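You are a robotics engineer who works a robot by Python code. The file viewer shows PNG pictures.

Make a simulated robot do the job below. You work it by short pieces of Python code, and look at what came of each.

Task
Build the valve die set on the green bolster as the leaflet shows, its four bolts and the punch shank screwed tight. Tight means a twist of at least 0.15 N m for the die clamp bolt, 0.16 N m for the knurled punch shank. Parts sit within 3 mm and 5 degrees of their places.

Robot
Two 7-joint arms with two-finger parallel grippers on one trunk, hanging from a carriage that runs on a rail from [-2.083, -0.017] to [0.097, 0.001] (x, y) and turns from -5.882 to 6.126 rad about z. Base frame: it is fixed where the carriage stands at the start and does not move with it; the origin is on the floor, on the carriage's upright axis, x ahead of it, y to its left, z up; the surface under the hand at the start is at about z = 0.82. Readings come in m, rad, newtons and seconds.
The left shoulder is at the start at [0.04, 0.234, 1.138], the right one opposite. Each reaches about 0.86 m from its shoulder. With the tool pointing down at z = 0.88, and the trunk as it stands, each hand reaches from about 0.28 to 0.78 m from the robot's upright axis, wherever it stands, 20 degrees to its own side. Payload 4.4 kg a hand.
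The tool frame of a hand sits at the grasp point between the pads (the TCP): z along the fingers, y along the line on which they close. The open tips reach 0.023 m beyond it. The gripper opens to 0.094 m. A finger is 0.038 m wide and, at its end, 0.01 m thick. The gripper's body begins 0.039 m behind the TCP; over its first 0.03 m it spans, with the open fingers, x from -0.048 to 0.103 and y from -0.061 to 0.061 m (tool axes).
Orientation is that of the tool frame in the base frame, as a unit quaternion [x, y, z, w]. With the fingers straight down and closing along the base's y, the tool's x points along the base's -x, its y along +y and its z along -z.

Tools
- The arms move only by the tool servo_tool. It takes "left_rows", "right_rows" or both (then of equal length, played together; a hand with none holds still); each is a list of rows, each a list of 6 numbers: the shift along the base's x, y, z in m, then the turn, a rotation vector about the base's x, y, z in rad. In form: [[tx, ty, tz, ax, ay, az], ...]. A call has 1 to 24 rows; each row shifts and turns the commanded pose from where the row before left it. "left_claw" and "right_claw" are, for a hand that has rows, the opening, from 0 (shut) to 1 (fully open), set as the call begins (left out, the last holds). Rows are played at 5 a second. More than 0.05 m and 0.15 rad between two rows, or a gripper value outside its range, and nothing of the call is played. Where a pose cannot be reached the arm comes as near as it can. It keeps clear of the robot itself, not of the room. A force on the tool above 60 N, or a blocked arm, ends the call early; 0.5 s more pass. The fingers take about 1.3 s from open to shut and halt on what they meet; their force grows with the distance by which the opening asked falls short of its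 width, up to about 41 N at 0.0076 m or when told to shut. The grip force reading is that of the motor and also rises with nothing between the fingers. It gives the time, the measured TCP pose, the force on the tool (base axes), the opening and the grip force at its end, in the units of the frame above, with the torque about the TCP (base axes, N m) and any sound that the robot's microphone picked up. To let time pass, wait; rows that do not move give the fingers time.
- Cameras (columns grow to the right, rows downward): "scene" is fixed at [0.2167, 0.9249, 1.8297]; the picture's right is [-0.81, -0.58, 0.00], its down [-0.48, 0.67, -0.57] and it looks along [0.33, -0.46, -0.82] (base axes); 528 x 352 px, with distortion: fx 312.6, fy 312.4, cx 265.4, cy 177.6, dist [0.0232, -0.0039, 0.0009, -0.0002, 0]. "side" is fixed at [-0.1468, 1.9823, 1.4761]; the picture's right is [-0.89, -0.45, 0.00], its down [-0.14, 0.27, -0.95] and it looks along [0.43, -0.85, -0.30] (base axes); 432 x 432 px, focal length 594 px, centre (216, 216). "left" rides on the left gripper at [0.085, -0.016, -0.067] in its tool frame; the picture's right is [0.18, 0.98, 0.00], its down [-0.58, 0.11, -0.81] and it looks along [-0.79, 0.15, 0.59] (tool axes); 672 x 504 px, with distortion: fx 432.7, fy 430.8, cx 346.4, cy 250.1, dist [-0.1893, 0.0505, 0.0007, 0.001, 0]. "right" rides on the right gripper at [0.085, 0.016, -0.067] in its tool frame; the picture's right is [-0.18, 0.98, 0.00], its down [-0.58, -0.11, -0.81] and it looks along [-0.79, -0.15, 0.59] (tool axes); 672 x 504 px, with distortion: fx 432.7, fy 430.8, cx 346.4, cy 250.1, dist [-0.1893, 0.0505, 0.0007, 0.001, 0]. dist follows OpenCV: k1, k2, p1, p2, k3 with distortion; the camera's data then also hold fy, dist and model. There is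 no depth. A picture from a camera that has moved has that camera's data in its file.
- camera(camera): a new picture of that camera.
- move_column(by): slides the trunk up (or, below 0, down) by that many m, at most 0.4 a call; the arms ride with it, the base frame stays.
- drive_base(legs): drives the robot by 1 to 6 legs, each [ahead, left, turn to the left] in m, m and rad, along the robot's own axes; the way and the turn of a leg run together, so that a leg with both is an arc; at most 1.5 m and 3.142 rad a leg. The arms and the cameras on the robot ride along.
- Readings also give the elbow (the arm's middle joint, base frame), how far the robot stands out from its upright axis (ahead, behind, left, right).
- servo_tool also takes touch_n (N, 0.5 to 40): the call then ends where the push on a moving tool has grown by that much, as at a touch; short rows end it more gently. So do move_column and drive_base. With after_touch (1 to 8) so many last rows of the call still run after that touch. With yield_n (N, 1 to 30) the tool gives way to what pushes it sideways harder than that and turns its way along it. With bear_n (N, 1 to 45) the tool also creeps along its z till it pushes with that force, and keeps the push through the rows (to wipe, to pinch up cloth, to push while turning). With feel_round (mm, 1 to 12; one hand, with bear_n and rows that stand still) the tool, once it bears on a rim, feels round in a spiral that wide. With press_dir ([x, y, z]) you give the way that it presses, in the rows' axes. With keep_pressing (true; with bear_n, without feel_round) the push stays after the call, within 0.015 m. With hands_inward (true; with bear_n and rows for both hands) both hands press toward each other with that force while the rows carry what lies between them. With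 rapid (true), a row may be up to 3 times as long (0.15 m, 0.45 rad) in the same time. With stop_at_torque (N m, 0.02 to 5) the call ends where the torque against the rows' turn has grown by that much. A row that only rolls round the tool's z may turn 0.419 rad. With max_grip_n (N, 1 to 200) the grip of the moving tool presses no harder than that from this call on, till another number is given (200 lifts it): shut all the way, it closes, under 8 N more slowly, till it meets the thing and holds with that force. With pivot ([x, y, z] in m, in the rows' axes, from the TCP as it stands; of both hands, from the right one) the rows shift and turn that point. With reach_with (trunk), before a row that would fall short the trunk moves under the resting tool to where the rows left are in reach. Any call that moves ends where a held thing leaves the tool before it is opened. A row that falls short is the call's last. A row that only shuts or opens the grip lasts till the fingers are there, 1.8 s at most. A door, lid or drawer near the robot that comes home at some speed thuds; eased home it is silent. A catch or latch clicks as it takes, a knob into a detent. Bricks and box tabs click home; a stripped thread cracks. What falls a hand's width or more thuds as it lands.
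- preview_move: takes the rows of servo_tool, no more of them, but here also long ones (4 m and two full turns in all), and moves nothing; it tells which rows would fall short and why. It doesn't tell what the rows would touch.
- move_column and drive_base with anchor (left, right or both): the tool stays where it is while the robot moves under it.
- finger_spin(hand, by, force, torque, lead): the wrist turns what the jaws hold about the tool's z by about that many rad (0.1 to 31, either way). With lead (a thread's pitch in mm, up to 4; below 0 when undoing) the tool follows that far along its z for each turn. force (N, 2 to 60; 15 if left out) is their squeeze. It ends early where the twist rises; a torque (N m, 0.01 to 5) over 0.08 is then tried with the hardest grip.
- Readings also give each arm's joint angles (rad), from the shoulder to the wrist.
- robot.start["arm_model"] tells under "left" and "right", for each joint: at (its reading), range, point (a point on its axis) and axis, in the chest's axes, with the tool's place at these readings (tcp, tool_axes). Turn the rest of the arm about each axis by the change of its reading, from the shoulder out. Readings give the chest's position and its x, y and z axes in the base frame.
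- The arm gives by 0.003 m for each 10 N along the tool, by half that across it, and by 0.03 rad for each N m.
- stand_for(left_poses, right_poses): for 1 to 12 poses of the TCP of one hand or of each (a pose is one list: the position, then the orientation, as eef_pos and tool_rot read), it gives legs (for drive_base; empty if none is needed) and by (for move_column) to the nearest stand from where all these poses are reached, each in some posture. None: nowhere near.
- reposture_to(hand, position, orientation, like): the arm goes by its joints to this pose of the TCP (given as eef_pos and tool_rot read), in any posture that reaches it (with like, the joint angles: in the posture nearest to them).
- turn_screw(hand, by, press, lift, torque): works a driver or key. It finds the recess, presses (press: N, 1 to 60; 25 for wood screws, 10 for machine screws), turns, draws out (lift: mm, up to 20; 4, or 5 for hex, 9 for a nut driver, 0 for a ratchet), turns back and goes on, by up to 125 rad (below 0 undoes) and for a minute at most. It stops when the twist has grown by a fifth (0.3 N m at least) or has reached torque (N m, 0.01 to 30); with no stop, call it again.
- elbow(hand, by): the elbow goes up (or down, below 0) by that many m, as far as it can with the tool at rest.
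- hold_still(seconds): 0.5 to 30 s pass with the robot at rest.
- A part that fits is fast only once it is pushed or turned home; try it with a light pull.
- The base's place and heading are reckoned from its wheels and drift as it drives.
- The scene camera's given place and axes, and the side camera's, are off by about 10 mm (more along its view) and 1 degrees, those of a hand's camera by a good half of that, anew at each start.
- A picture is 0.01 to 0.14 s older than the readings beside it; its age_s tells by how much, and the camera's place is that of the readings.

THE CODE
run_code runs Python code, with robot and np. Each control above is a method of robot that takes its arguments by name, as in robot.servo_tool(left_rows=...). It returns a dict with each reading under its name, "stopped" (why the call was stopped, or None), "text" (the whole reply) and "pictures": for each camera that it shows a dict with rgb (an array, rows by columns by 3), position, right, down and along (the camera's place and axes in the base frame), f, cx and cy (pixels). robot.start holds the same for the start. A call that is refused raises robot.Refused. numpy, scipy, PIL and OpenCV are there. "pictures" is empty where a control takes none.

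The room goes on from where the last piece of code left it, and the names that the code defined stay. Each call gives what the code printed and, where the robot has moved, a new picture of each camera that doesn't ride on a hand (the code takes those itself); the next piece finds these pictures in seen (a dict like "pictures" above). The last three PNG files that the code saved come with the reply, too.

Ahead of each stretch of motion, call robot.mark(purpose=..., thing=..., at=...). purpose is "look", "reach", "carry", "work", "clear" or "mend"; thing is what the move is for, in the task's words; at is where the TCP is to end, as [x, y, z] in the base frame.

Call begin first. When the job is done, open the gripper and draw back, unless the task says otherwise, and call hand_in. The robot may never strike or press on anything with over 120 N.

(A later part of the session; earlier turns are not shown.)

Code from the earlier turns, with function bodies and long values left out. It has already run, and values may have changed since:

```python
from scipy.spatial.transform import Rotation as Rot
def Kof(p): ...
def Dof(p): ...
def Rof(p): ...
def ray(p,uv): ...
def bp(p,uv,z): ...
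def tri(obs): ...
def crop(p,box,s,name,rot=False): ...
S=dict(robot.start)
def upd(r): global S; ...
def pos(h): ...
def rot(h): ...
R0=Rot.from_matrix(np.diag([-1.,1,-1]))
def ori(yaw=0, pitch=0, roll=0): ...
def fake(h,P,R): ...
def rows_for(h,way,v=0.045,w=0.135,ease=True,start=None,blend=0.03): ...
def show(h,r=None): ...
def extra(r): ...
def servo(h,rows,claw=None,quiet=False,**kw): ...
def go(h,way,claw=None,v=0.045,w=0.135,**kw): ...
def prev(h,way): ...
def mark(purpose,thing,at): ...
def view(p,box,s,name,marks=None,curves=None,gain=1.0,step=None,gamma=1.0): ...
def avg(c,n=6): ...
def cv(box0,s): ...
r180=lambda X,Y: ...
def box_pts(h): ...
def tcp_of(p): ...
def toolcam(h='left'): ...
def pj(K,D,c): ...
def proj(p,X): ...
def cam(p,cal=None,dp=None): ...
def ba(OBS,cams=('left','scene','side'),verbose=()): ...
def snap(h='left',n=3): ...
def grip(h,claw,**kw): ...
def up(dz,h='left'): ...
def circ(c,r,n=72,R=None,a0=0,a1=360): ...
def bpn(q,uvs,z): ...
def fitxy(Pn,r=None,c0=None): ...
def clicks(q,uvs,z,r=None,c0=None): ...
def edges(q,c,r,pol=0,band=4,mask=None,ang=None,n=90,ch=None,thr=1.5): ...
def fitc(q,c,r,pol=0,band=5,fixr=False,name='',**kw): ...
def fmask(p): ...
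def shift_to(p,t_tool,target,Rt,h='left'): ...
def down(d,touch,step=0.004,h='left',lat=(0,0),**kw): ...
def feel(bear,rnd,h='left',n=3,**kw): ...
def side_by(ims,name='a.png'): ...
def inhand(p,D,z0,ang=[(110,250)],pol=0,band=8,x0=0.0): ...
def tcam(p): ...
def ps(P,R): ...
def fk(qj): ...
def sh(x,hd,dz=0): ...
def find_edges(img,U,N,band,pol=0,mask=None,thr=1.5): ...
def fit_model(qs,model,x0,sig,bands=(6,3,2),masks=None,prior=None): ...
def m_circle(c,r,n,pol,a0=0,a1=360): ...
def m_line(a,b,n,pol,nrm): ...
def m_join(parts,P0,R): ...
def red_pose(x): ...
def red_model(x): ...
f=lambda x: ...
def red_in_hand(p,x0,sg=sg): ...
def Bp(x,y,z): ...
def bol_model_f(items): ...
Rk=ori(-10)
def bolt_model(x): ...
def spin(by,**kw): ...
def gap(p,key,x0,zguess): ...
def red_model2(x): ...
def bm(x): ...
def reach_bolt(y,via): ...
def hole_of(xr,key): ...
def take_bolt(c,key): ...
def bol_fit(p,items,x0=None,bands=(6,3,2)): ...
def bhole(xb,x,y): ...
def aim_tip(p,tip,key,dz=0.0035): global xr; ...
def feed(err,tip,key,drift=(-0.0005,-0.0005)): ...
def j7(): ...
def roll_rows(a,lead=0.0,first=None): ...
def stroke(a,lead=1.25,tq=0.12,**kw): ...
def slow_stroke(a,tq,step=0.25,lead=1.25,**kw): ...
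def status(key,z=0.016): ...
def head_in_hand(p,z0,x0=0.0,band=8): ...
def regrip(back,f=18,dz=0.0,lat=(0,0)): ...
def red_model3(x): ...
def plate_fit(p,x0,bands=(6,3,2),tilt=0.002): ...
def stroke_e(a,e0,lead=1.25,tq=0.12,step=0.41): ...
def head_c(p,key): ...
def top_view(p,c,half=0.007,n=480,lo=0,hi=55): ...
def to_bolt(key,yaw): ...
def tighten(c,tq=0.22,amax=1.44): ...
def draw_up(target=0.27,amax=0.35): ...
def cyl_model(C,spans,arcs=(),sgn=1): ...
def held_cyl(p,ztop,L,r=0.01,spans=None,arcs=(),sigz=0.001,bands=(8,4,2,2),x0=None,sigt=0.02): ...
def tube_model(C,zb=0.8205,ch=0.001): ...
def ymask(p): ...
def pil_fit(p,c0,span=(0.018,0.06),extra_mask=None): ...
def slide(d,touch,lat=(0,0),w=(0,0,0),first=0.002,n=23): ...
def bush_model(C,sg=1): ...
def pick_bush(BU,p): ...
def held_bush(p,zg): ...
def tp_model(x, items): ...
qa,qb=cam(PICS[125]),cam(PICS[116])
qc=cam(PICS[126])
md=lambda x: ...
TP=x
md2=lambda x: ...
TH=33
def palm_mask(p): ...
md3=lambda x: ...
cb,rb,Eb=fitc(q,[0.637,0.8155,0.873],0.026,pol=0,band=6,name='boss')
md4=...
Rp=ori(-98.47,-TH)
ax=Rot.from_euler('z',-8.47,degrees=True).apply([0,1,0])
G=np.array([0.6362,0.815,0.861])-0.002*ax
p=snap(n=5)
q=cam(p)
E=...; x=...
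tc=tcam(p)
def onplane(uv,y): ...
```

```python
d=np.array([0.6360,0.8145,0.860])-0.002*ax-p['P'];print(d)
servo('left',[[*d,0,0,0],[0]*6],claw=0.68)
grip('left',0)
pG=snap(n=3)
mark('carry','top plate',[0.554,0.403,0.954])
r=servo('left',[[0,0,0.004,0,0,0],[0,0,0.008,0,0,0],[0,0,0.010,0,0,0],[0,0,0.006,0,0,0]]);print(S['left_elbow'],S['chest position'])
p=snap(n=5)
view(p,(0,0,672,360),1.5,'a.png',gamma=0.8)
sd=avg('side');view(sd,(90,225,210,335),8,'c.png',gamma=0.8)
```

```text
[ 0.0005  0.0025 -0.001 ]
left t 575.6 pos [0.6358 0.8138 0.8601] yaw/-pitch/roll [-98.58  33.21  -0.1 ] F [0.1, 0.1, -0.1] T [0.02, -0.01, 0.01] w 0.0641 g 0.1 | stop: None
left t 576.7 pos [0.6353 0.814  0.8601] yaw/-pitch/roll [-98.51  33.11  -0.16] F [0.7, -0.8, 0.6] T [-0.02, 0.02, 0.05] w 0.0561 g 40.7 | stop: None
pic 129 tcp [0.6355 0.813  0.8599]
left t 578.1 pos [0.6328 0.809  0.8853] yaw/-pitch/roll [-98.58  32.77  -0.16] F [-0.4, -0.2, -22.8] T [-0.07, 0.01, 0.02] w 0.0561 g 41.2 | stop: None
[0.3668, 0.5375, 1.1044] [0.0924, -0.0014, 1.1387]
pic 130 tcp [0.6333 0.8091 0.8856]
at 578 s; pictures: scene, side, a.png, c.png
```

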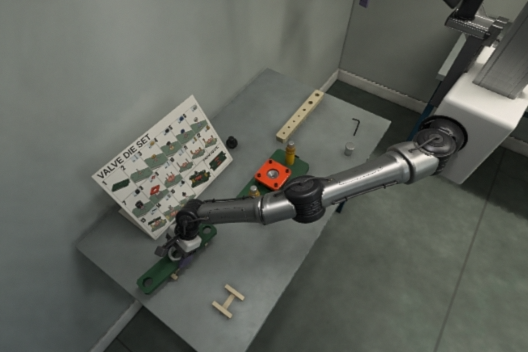

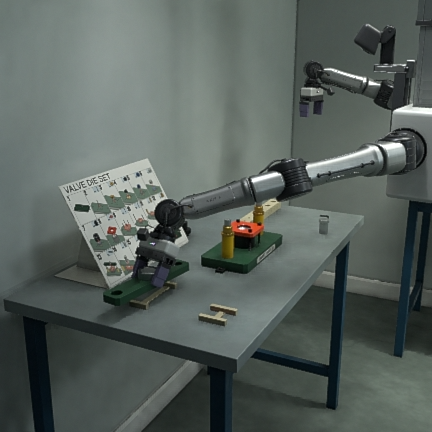

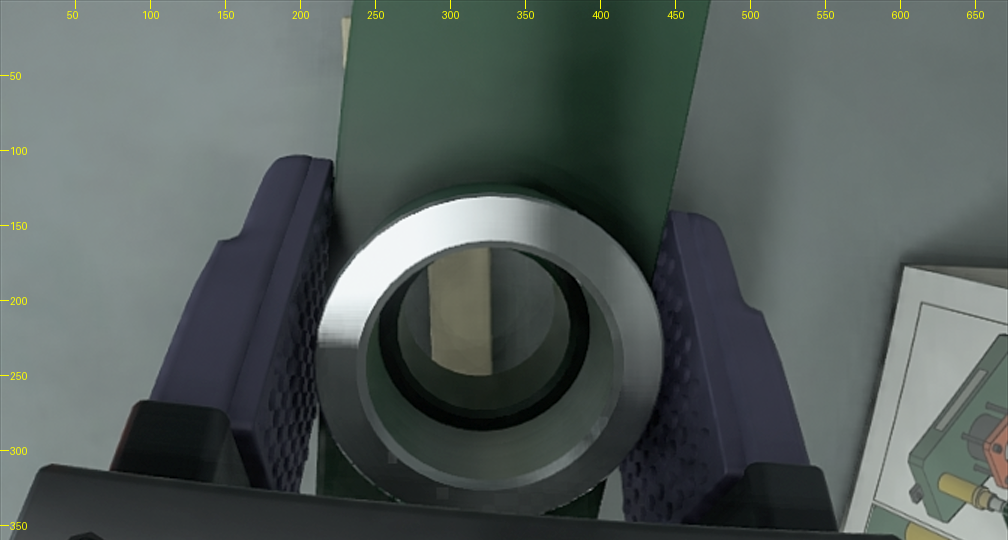

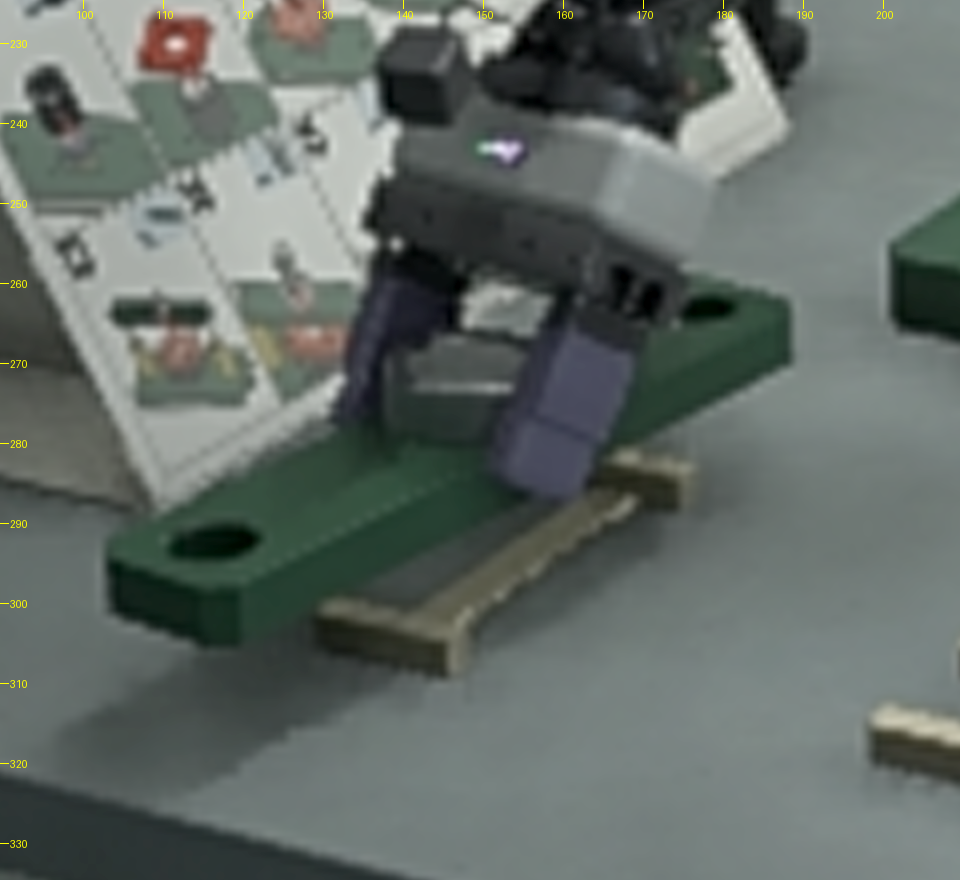

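```python
# in-hand model: frame at the plate's top middle; nominal attitude from the grasp
Rn=pG['R'].inv()*Rot.from_euler('z',-8.45,degrees=True);Pn=pG['R'].inv().apply(np.array([0.6360,0.8145,0.853])-pG['P']);print(Pn)
def tph(x,sh):
    parts=[m_circle([0,0,sh[1]],sh[0],40,0,-20,200),m_circle([0,0,sh[1]],sh[2],40,0),m_circle([0,0,sh[3]],sh[4],30,0,180,360),
           m_line([0.028,0.03,0],[0.028,0.068,0],25,0,[1,0,0]),m_line([-0.028,0.03,0],[-0.028,0.068,0],25,0,[-1,0,0])]
    return m_join(parts,Pn+Rn.apply(x[:3]),Rn*Rot.from_rotvec(x[3:6]))
tc=tcam(pG)
sh0=[0.0254,0.0215,0.0189,0.0,0.015]
xs,E=fit_model([tc],lambda y:tph(np.r_[y[:3],0,0,y[3]],y[4:]),[0,0,0,0]+sh0,[0.002,0.002,0.001,0.01,0.001,0.001,0.002,0.004,0.002],bands=(8,4,2,2),masks=[palm_mask(pG)]);print(xs)
SH=xs[4:];x00=np.r_[xs[:3],0,0,xs[3]]
view(pG,(180,0,500,360),2.6,'a.png',gamma=0.6,curves=[proj(tc,tph(x00,SH)[0])])
def plate_in_hand(p,x0):
    tc=tcam(p);x,E=fit_model([tc],lambda y:tph(y,SH),x0,[0.002,0.002,0.002,0.05,0.05,0.05],bands=(5,3,2),masks=[palm_mask(p)])
    print('in hand',x[:3]*1000,np.degrees(x[3:]));return x,E[0]
xa,E=plate_in_hand(pG,x00);xb_,E=plate_in_hand(p,x00)
view(p,(180,0,500,360),2.6,'b.png',gamma=0.6,curves=[E])
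```

```text
[-0.0025  0.0003  0.0066]
edges 120 median px 0.19 out 3
[-0.0005  0.0008  0.0005 -0.0021  0.0252  0.0206  0.0182  0.0007  0.0151]
edges 119 median px 0.18 out 3
in hand [-0.4764  0.7816  0.5101] [ 0.0128  0.0783 -0.16  ]
edges 123 median px 0.18 out 4
in hand [-0.472   0.7816  0.4947] [-0.0172  0.1187 -0.1843]
at 578 s; pictures: a.png, b.png
```

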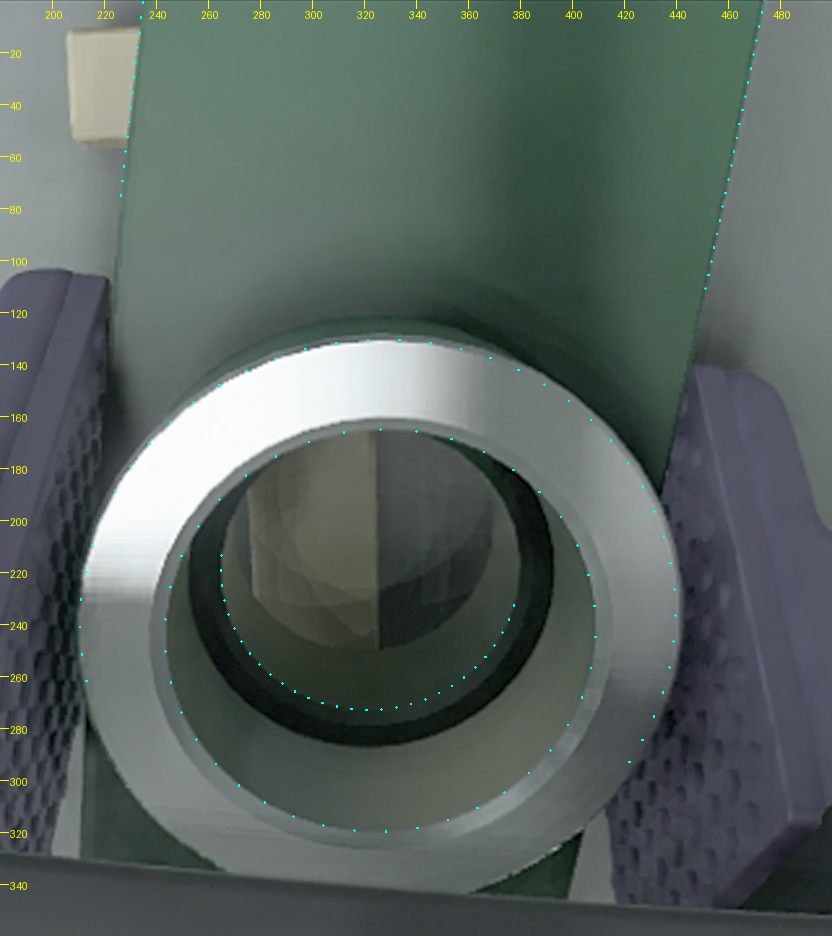

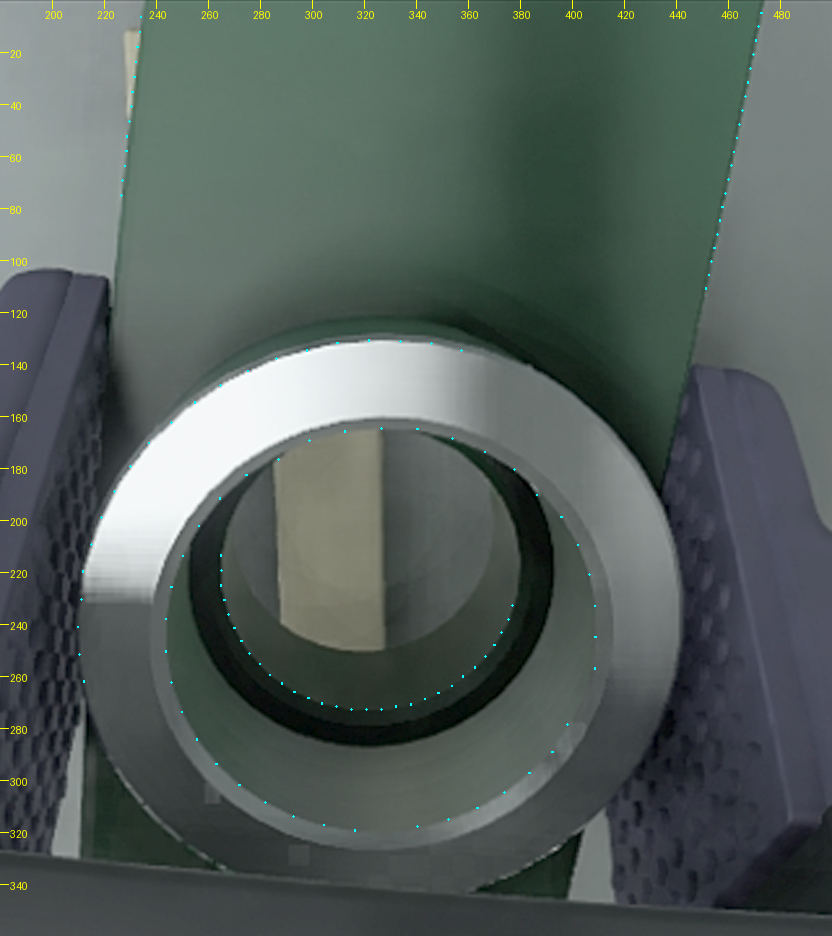

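```python
Rh=Rn*Rot.from_rotvec([0,0,xb_[5]]);Ph=Pn+Rn.apply(xb_[:3])
RB=Rot.from_euler('z',0.42,degrees=True);Rt=RB*Rh.inv()
T=np.array([0.5541,0.405,0.9965])-Rt.apply(Ph);print(T,(Rt*R0.inv()).as_euler('ZYX',degrees=True))
P0=pos('left')
way=[(P0+[-0.01,-0.025,0.06],None),((0.60,0.71,1.03),Rt),(T+[0.005,0.05,0.022],Rt),(T,Rt)]
prev('left',way+[(T-[0,0,0.052],Rt)])
go('left',way,v=0.033);print(S['left_elbow'],S['left_joint angles'])
p=snap(n=6);xc_,E=plate_in_hand(p,xb_)
view(p,(0,0,672,360),1.5,'a.png',gamma=0.7)
sd=avg('side');view(sd,(190,150,300,280),8,'c.png',gamma=0.8)
```

```text
[0.5543 0.4027 1.0029] [-89.3621  33.1657  -0.097 ]
every row is in reach
left t 582.6 pos [0.5595 0.4074 1.0058] yaw/-pitch/roll [-89.18  33.54  -0.09] F [0.5, -0.3, -22.4] T [-0.06, 0.0, 0.01] w 0.0561 g 40.8 | stop: None
[0.3373, 0.552, 1.1838] [1.944, 1.196, -2.005, 2.058, 1.292, -1.899, -0.679]
pic 131 tcp [0.5593 0.4074 1.006 ]
edges 108 median px 0.13 out 3
in hand [-0.462   0.6866  0.3369] [-0.0691  0.2194 -0.2616]
at 583 s; pictures: scene, side, a.png, c.png
```

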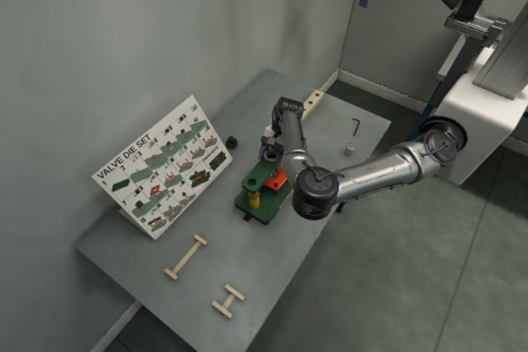

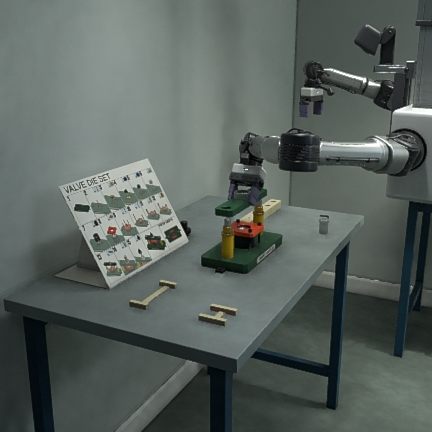

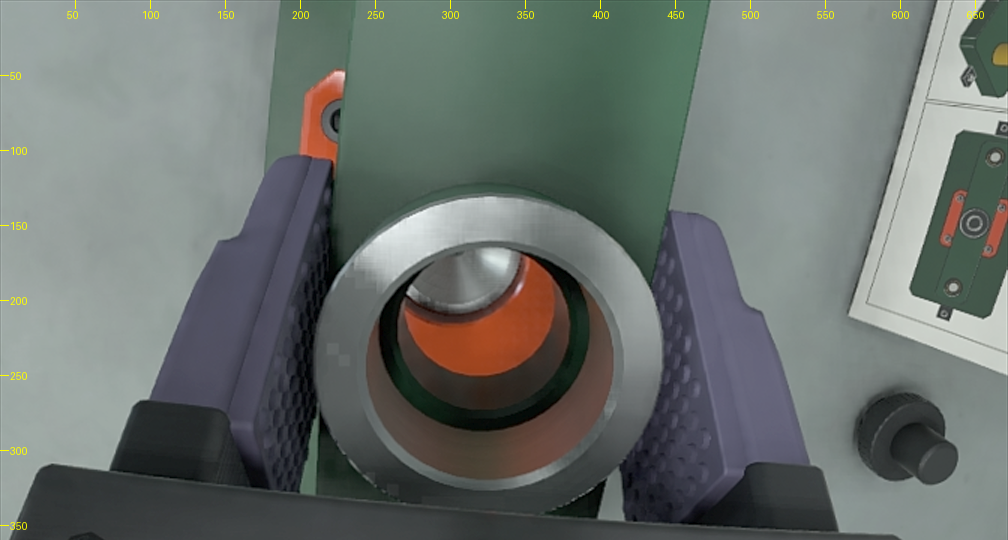

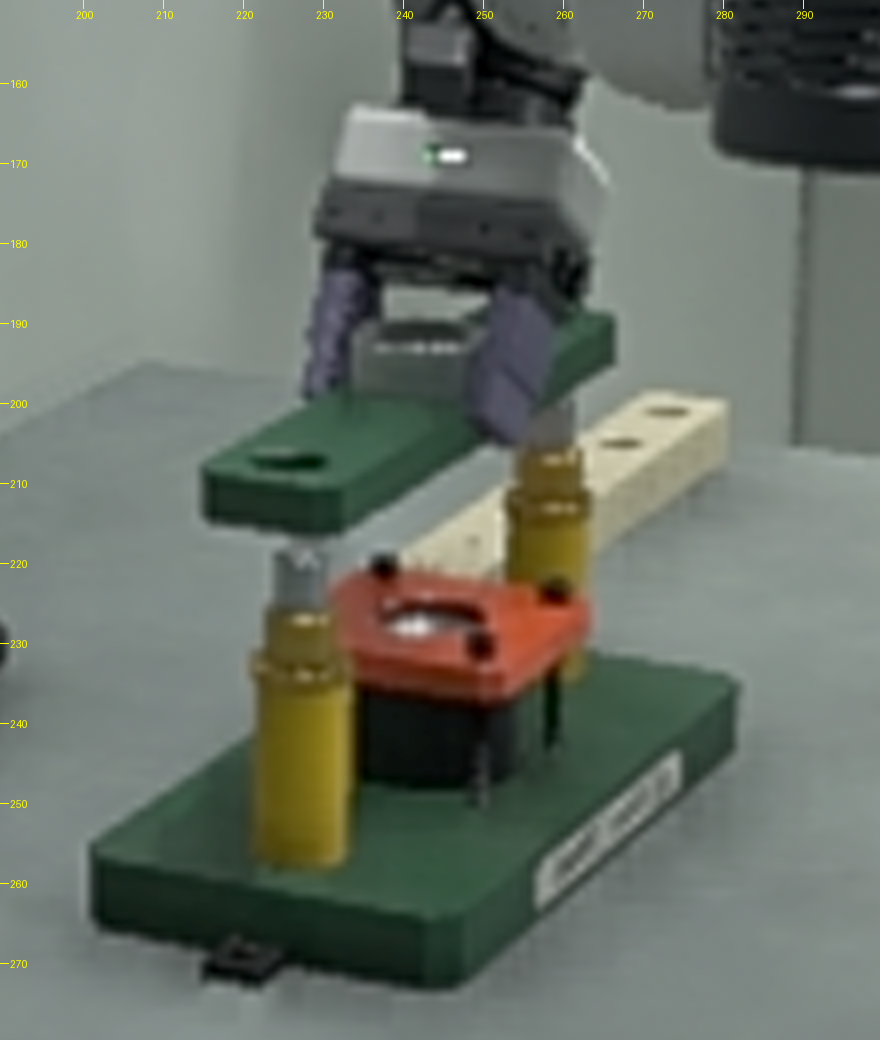

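```python
q=cam(p)
def under_model(x):
    parts=[m_line([-0.0749,0.045,0],[-0.0749,0.105,0],25,0,[-1,0,0]),m_line([-0.05,0.024,0.0577],[-0.05,0.042,0.0577],12,0,[-1,0,0]),m_circle([0,0,0.0577-0.001],0.0225,24,0,215,335)]
    return m_join(parts,x[:3],Rot.from_euler('z',x[3]))
x0=[0.5541,0.405,0.8508,np.radians(0.42)]
view(p,(160,0,400,260),3.8,'a.png',gamma=0.7,curves=[proj(q,under_model(x0)[0]),proj(q,circ(Bp(-0.036,0.036,0.916),0.0065,20))])
xu,E=fit_model([q],under_model,x0,[0.002,0.002,0.0004,0.006],bands=(4,3,2),masks=[fmask(p)]);print(xu[:3],np.degrees(xu[3]))
Rh=Rn*Rot.from_rotvec([0,0,-0.003]);Ph=Pn+Rn.apply(xb_[:3])
print('plate',p['P']+p['R'].apply(Ph),(p['R']*Rh).as_rotvec(degrees=True))
```

```text
edges 42 median px 0.21 out 1
[0.5551 0.405  0.8482] 1.6883159700481323
plate [0.5591 0.4098 0.9997] [ 0.3867 -0.0857  0.6723]
at 583 s; pictures: a.png
```

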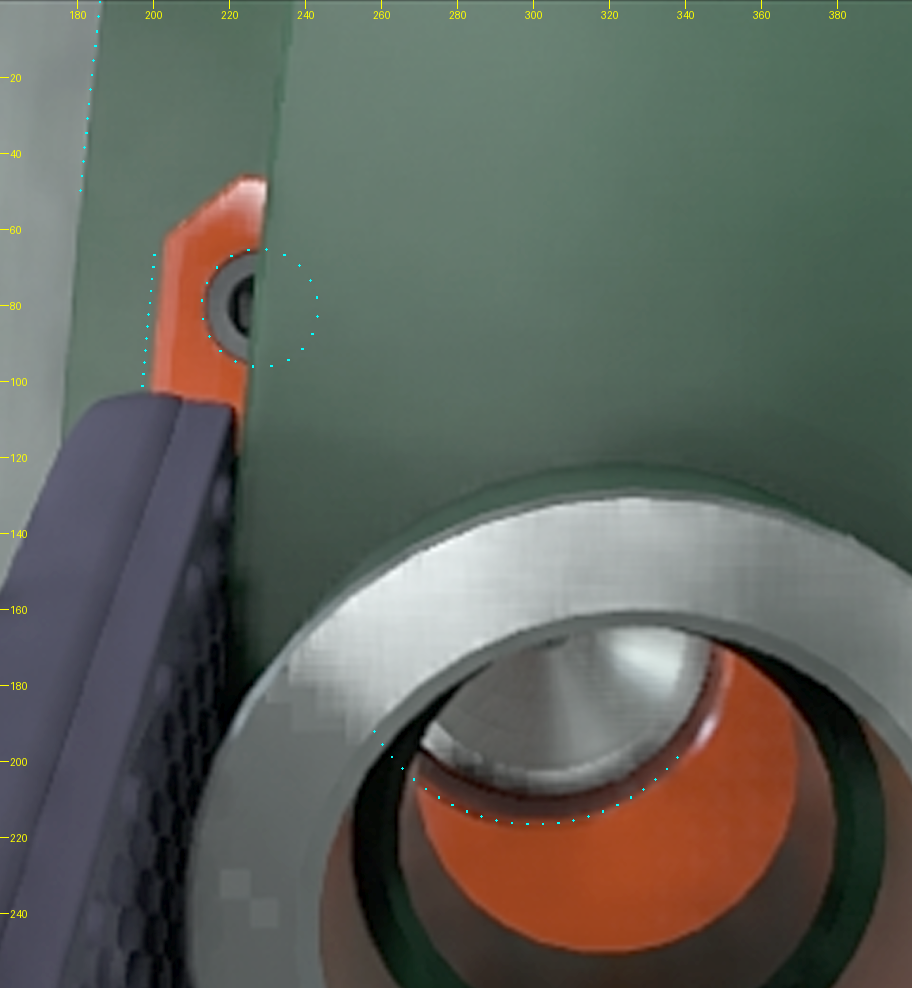

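```python
def under_model(x):
    parts=[m_line([-0.0749,0.02,0],[-0.0749,0.11,0],35,0,[-1,0,0]),m_circle([-0.036,0.036,0.0652],0.0065,14,0,110,250),m_circle([0,0,0.0577-0.001],0.0225,24,0,245,350)]
    return m_join(parts,x[:3],Rot.from_euler('z',x[3]))
def trim_plate(p):
    q=cam(p)
    xu,E=fit_model([q],under_model,[0.5541,0.405,0.8508,np.radians(0.42)],[0.001,0.001,0.0001,0.003],bands=(3,2),masks=[fmask(p)]);print('bolster',xu[:3],np.degrees(xu[3]))
    Pw=p['P']+p['R'].apply(Ph);Rw=p['R']*Rh
    w=(Rot.from_euler('z',xu[3])*Rw.inv()).as_rotvec();d=xu[:3]-Pw;print('plate top',Pw,'d',d[:2]*1000,'w',np.degrees(w));return d[:2],w,Pw,E[0]
d,w,Pw,E=trim_plate(p)
assert np.degrees(np.abs(w)).max()<0.8
dz=Pw[2]-0.971
rows=[[d[0]*0.6,d[1]*0.6,-0.003,*(w*0.6)],[d[0]*0.4,d[1]*0.4,-0.004,*(w*0.4)]]+[[0,0,-(dz-0.007)/4,0,0,0]]*4
servo('left',rows,touch_n=8);print(S['left_joint angles'])
p=snap(n=6);xc_,_=plate_in_hand(p,xb_)
d,w,Pw,E=trim_plate(p)
view(p,(100,0,500,300),2.4,'a.png',gamma=0.7,curves=[E])
sd=avg('side');view(sd,(190,150,300,280),8,'c.png',gamma=0.8)
```

```text
edges 61 median px 0.2 out 5
bolster [0.5542 0.4051 0.8508] 0.36948712224578295
plate top [0.5591 0.4098 0.9997] d [-4.9431 -4.6997] w [-0.387   0.0845 -0.3028]
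left t 585.1 pos [0.5533 0.4032 0.9773] yaw/-pitch/roll [-89.5   33.18  -0.02] F [-0.7, -0.5, -22.9] T [-0.03, 0.0, -0.02] w 0.0561 g 41.4 | stop: None
[1.885, 1.199, -2.021, 2.077, 1.253, -1.852, -0.644]
pic 132 tcp [0.5536 0.4039 0.9771]
edges 107 median px 0.18 out 8
in hand [-0.4298  0.5575  0.099 ] [-0.2689  0.1578  0.0993]
edges 53 median px 0.2 out 0
bolster [0.5545 0.4046 0.8508] 0.9677093035002865
plate top [0.5534 0.4062 0.9707] d [ 1.0921 -1.5491] w [-0.0383 -0.0087  0.683 ]
at 585 s; pictures: scene, side, a.png, c.png
```

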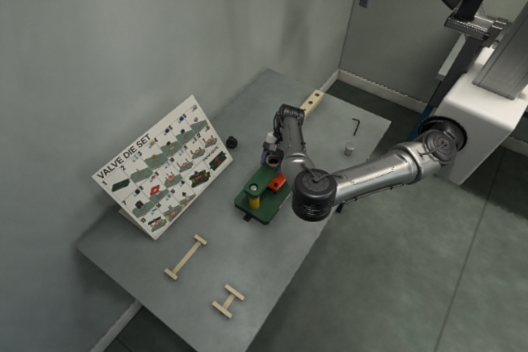

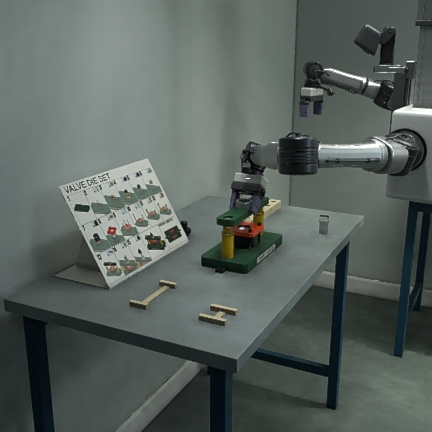

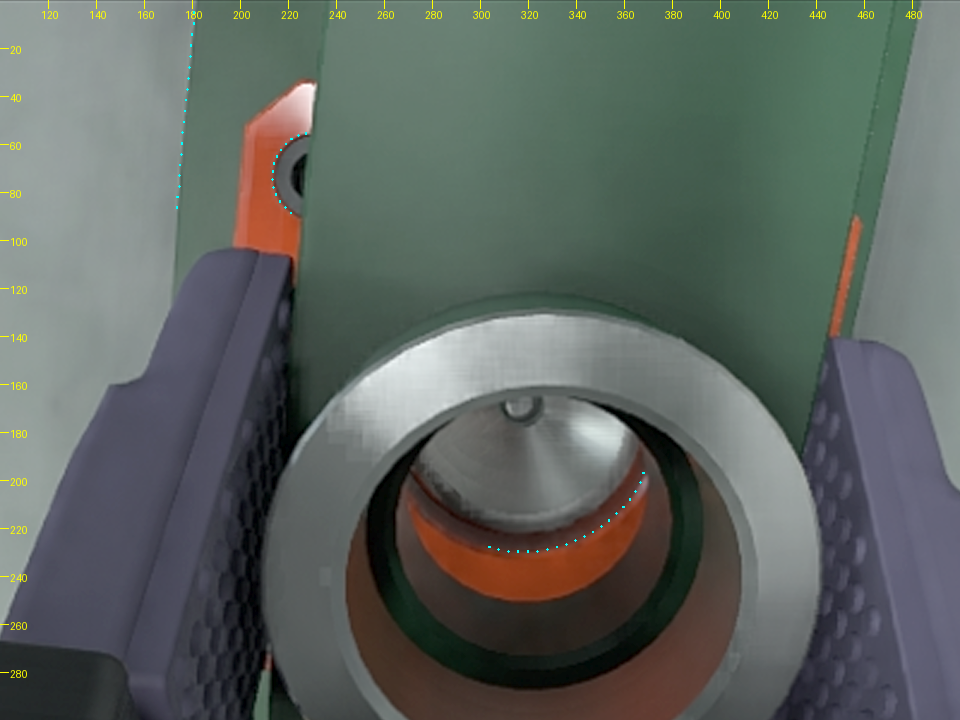

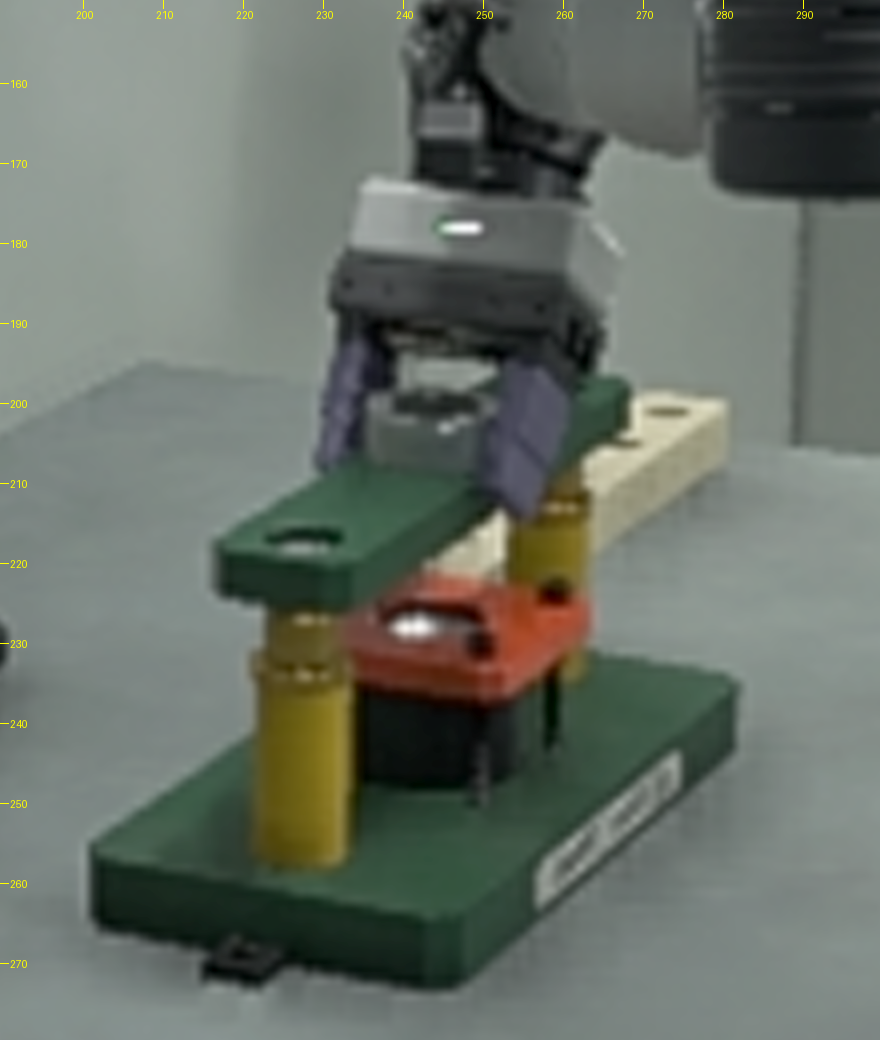

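```python
q=cam(p)
def um2(x):
    parts=[m_line([-0.0749,0.012,0],[-0.0749,0.10,0],35,0,[-1,0,0]),m_line([0.0749,0.0,0],[0.0749,0.10,0],35,0,[1,0,0])]
    return m_join(parts,x[:3],Rot.from_euler('z',x[3]))
xu,E=fit_model([q],um2,[0.5541,0.405,0.8508,np.radians(0.42)],[0.002,0.0001,0.002,0.02],bands=(3,2),masks=[fmask(p)]);print('bolster',xu[:3],np.degrees(xu[3]))
def um3(x):
    parts=[m_line([-0.028,0.035,0],[-0.028,0.068,0],25,0,[-1,0,0]),m_line([0.028,0.04,0],[0.028,0.068,0],25,0,[1,0,0])]
    return m_join(parts,x[:3],Rot.from_euler('z',x[3]))
xv,E2=fit_model([q],um3,[*Pw,np.radians(0.3)],[0.002,0.0001,0.002,0.02],bands=(2,2),masks=[fmask(p)]);print('plate',xv[:3],np.degrees(xv[3]))
cp,rp,E3=fitc(q,[0.5541,0.405,0.9075],0.0225,pol=1,band=4,ang=[(215,345)],fixr=True,name='bore',ch=[1,-0.3,-0.3])
view(p,(160,0,500,260),2.9,'a.png',gamma=0.7,curves=[E[0],E2[0],E3])
sc=avg('scene');view(sc,(225,150,305,230),10,'b.png',gamma=0.8)
```

```text
edges 53 median px 0.01 out 0
bolster [0.5539 0.405  0.8502] 0.39658736773236686
edges 26 median px 0.12 out 2
plate [0.5533 0.4062 0.9696] 0.3461976431207234
bore [0.5548 0.4047 0.9075] D 45.00 mm err 0.07 n 25
at 585 s; pictures: a.png, b.png
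```

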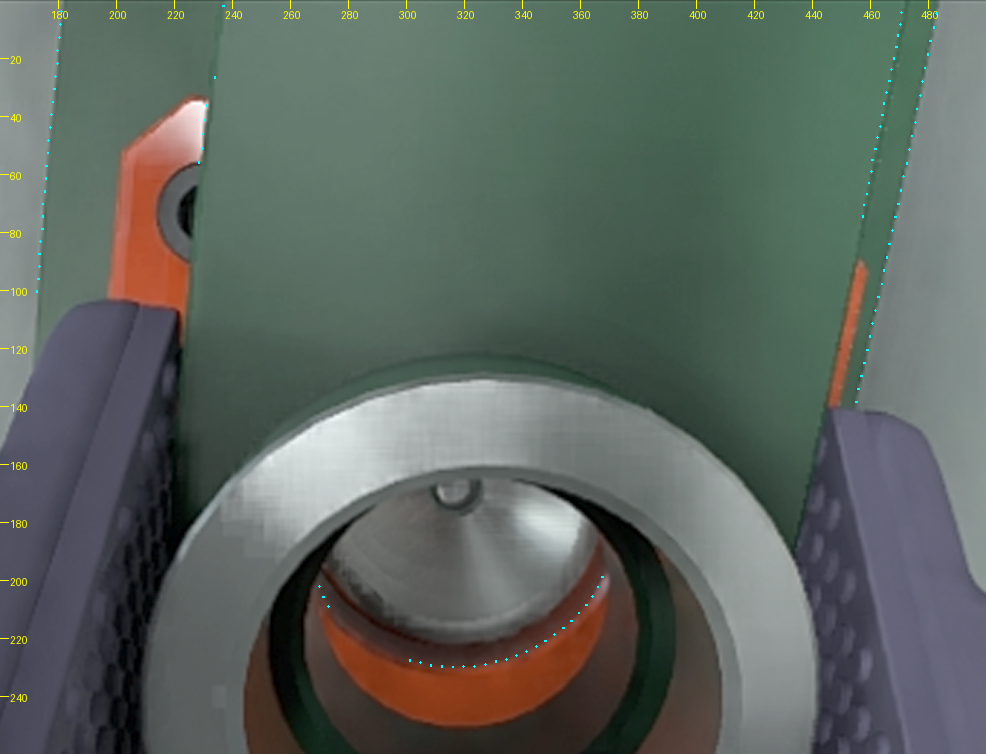

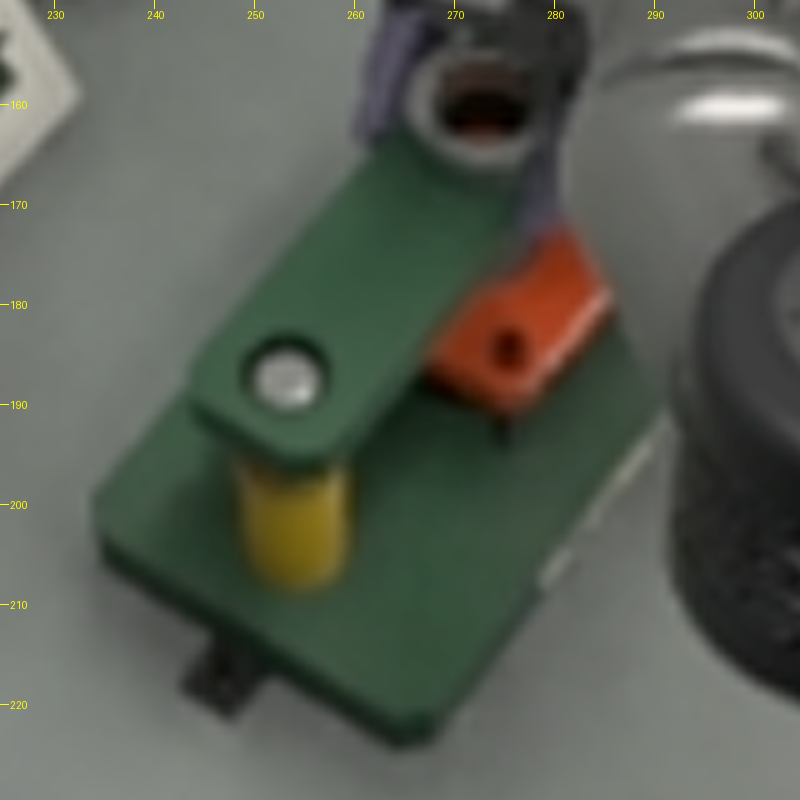

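```python
r=slide(0.035,24,lat=(0.0006,-0.0013),w=(0,0,0.0008),first=0.002,n=10)
p=snap(n=5);print('plate top',p['P']+p['R'].apply(Ph));xc_,_=plate_in_hand(p,xb_)
sd=avg('side');view(sd,(190,150,300,280),8,'c.png',gamma=0.8)
sc=avg('scene');view(sc,(225,150,305,230),10,'b.png',gamma=0.8)
```

```text
> stopped in row 11 (left hand): the force on the tool changed by as much as was asked; the commanded pose now lies on the row's line, as far along as the tool got
left t 588.1 pos [0.5529 0.4012 0.9523] yaw/-pitch/roll [-89.5   33.38  -0.02] F [0.2, 1.7, -20.0] T [-0.01, -0.01, 0.0] w 0.0561 g 40.6 | stop: stopped in row 11 (left hand): the force on the tool changed by as much as was asked; the commanded pose now lies on the row's line, as far along as the tool got
pic 133 tcp [0.5539 0.4016 0.9524]
plate top [0.5537 0.4039 0.946 ]
edges 106 median px 0.21 out 12
in hand [-0.4481  0.6295  0.2372] [-0.2283  0.2029 -0.1886]
at 588 s; pictures: scene, side, c.png, b.png
```

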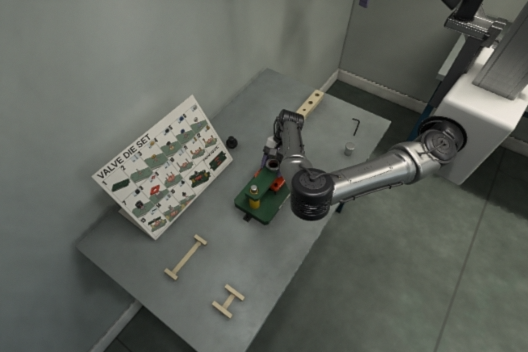

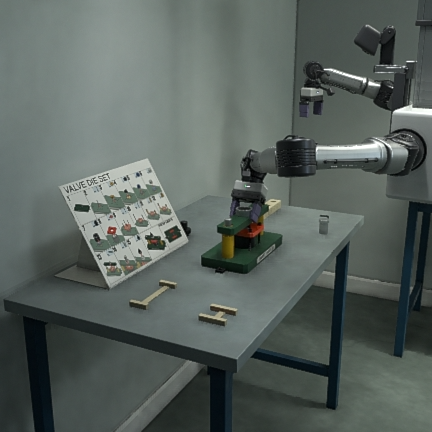

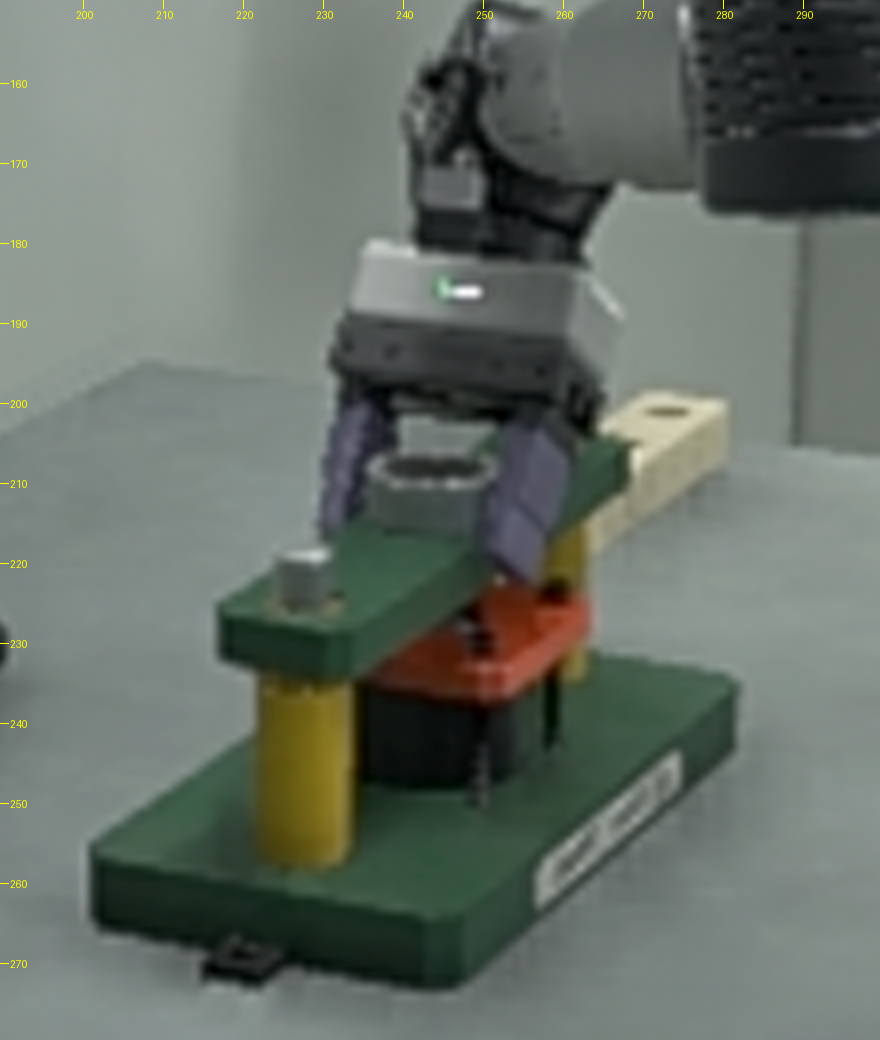

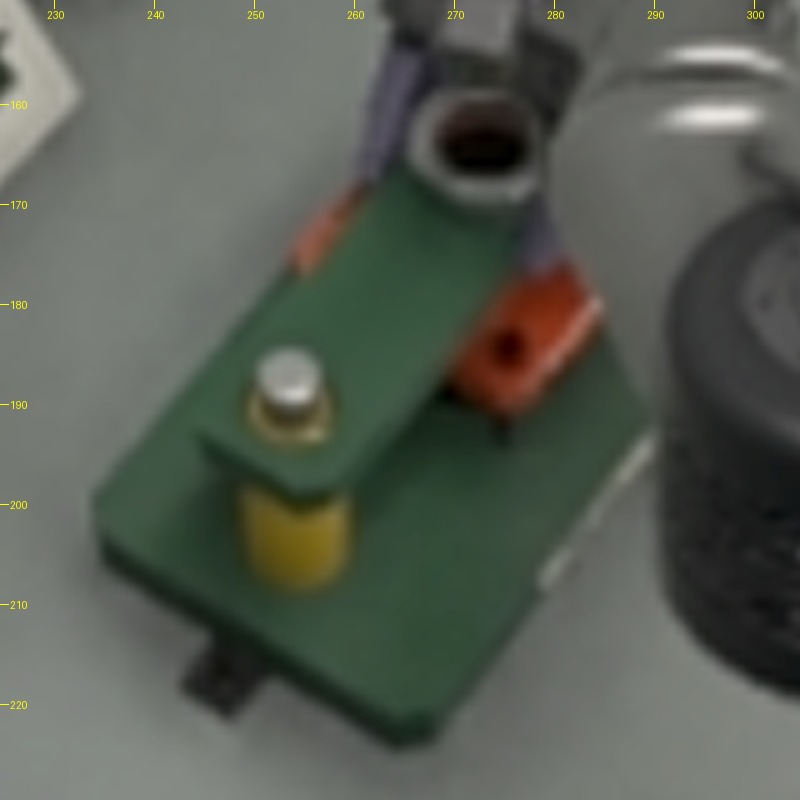

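```python
servo('left',[[0,0,-0.003,0,0,0],[0,0,-0.003,0,0,0]])
mark('clear','top plate',pos('left')+[0,-0.01,0.055])
grip('left',0.8)
T=np.array([0.3955,0.095,0.902]);P0=pos('left')
way=[(P0+[0,-0.012,0.055],None),((0.49,0.26,1.02),ori(-45,-12)),((0.425,0.125,0.955),Rk),(T,Rk)]
rows=rows_for('left',way);print(len(rows),robot.preview_move(left_rows=rows+[[0,0,-0.02,0,0,0]])['text'])
```

```text
left t 588.8 pos [0.553  0.4016 0.9523] yaw/-pitch/roll [-89.43  33.28  -0.08] F [-5.4, 2.3, -2.5] T [0.04, 0.06, 0.01] w 0.0561 g 41.6 | stop: None
left t 591.5 pos [0.5525 0.4007 0.9518] yaw/-pitch/roll [-89.5   33.38  -0.02] F [0.1, -0.6, -0.2] T [0.03, 0.01, 0.0] w 0.0749 g 0.0 | stop: None
15 every row is in reach
at 591 s; pictures: scene, side
```

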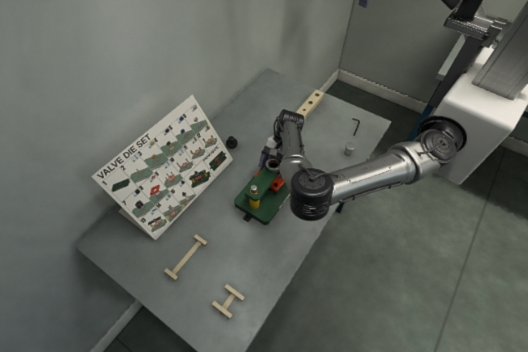

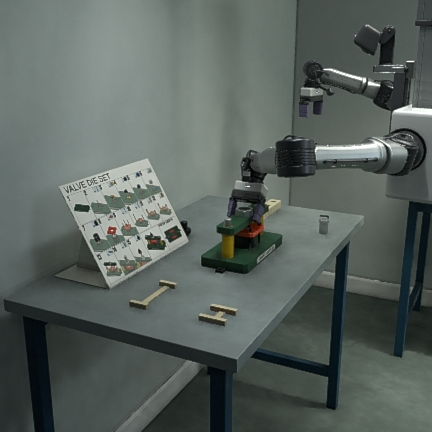

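```python
mark('reach','punch',T)
servo('left',rows);print(S['left_elbow'],S['left_joint angles'])
p=snap(n=6);q=cam(p)
view(p,(0,0,672,360),1.5,'a.png',gamma=0.9)
view(p,(250,10,420,220),4.5,'b.png',gamma=1.0)
sc=avg('scene');view(sc,(225,130,325,230),9,'c.png',gamma=0.8)
```

```text
left t 595.0 pos [0.3948 0.0951 0.8955] yaw/-pitch/roll [-10.1   -0.24  -0.09] F [-0.2, 0.0, 0.4] T [0.0, -0.01, 0.02] w 0.0749 g 0.0 | stop: None
[0.4893, 0.3998, 1.1355] [1.609, 0.628, -1.918, 2.492, 1.321, -1.353, 1.796]
pic 134 tcp [0.3949 0.0958 0.896 ]
at 595 s; pictures: scene, side, a.png, b.png, c.png
```

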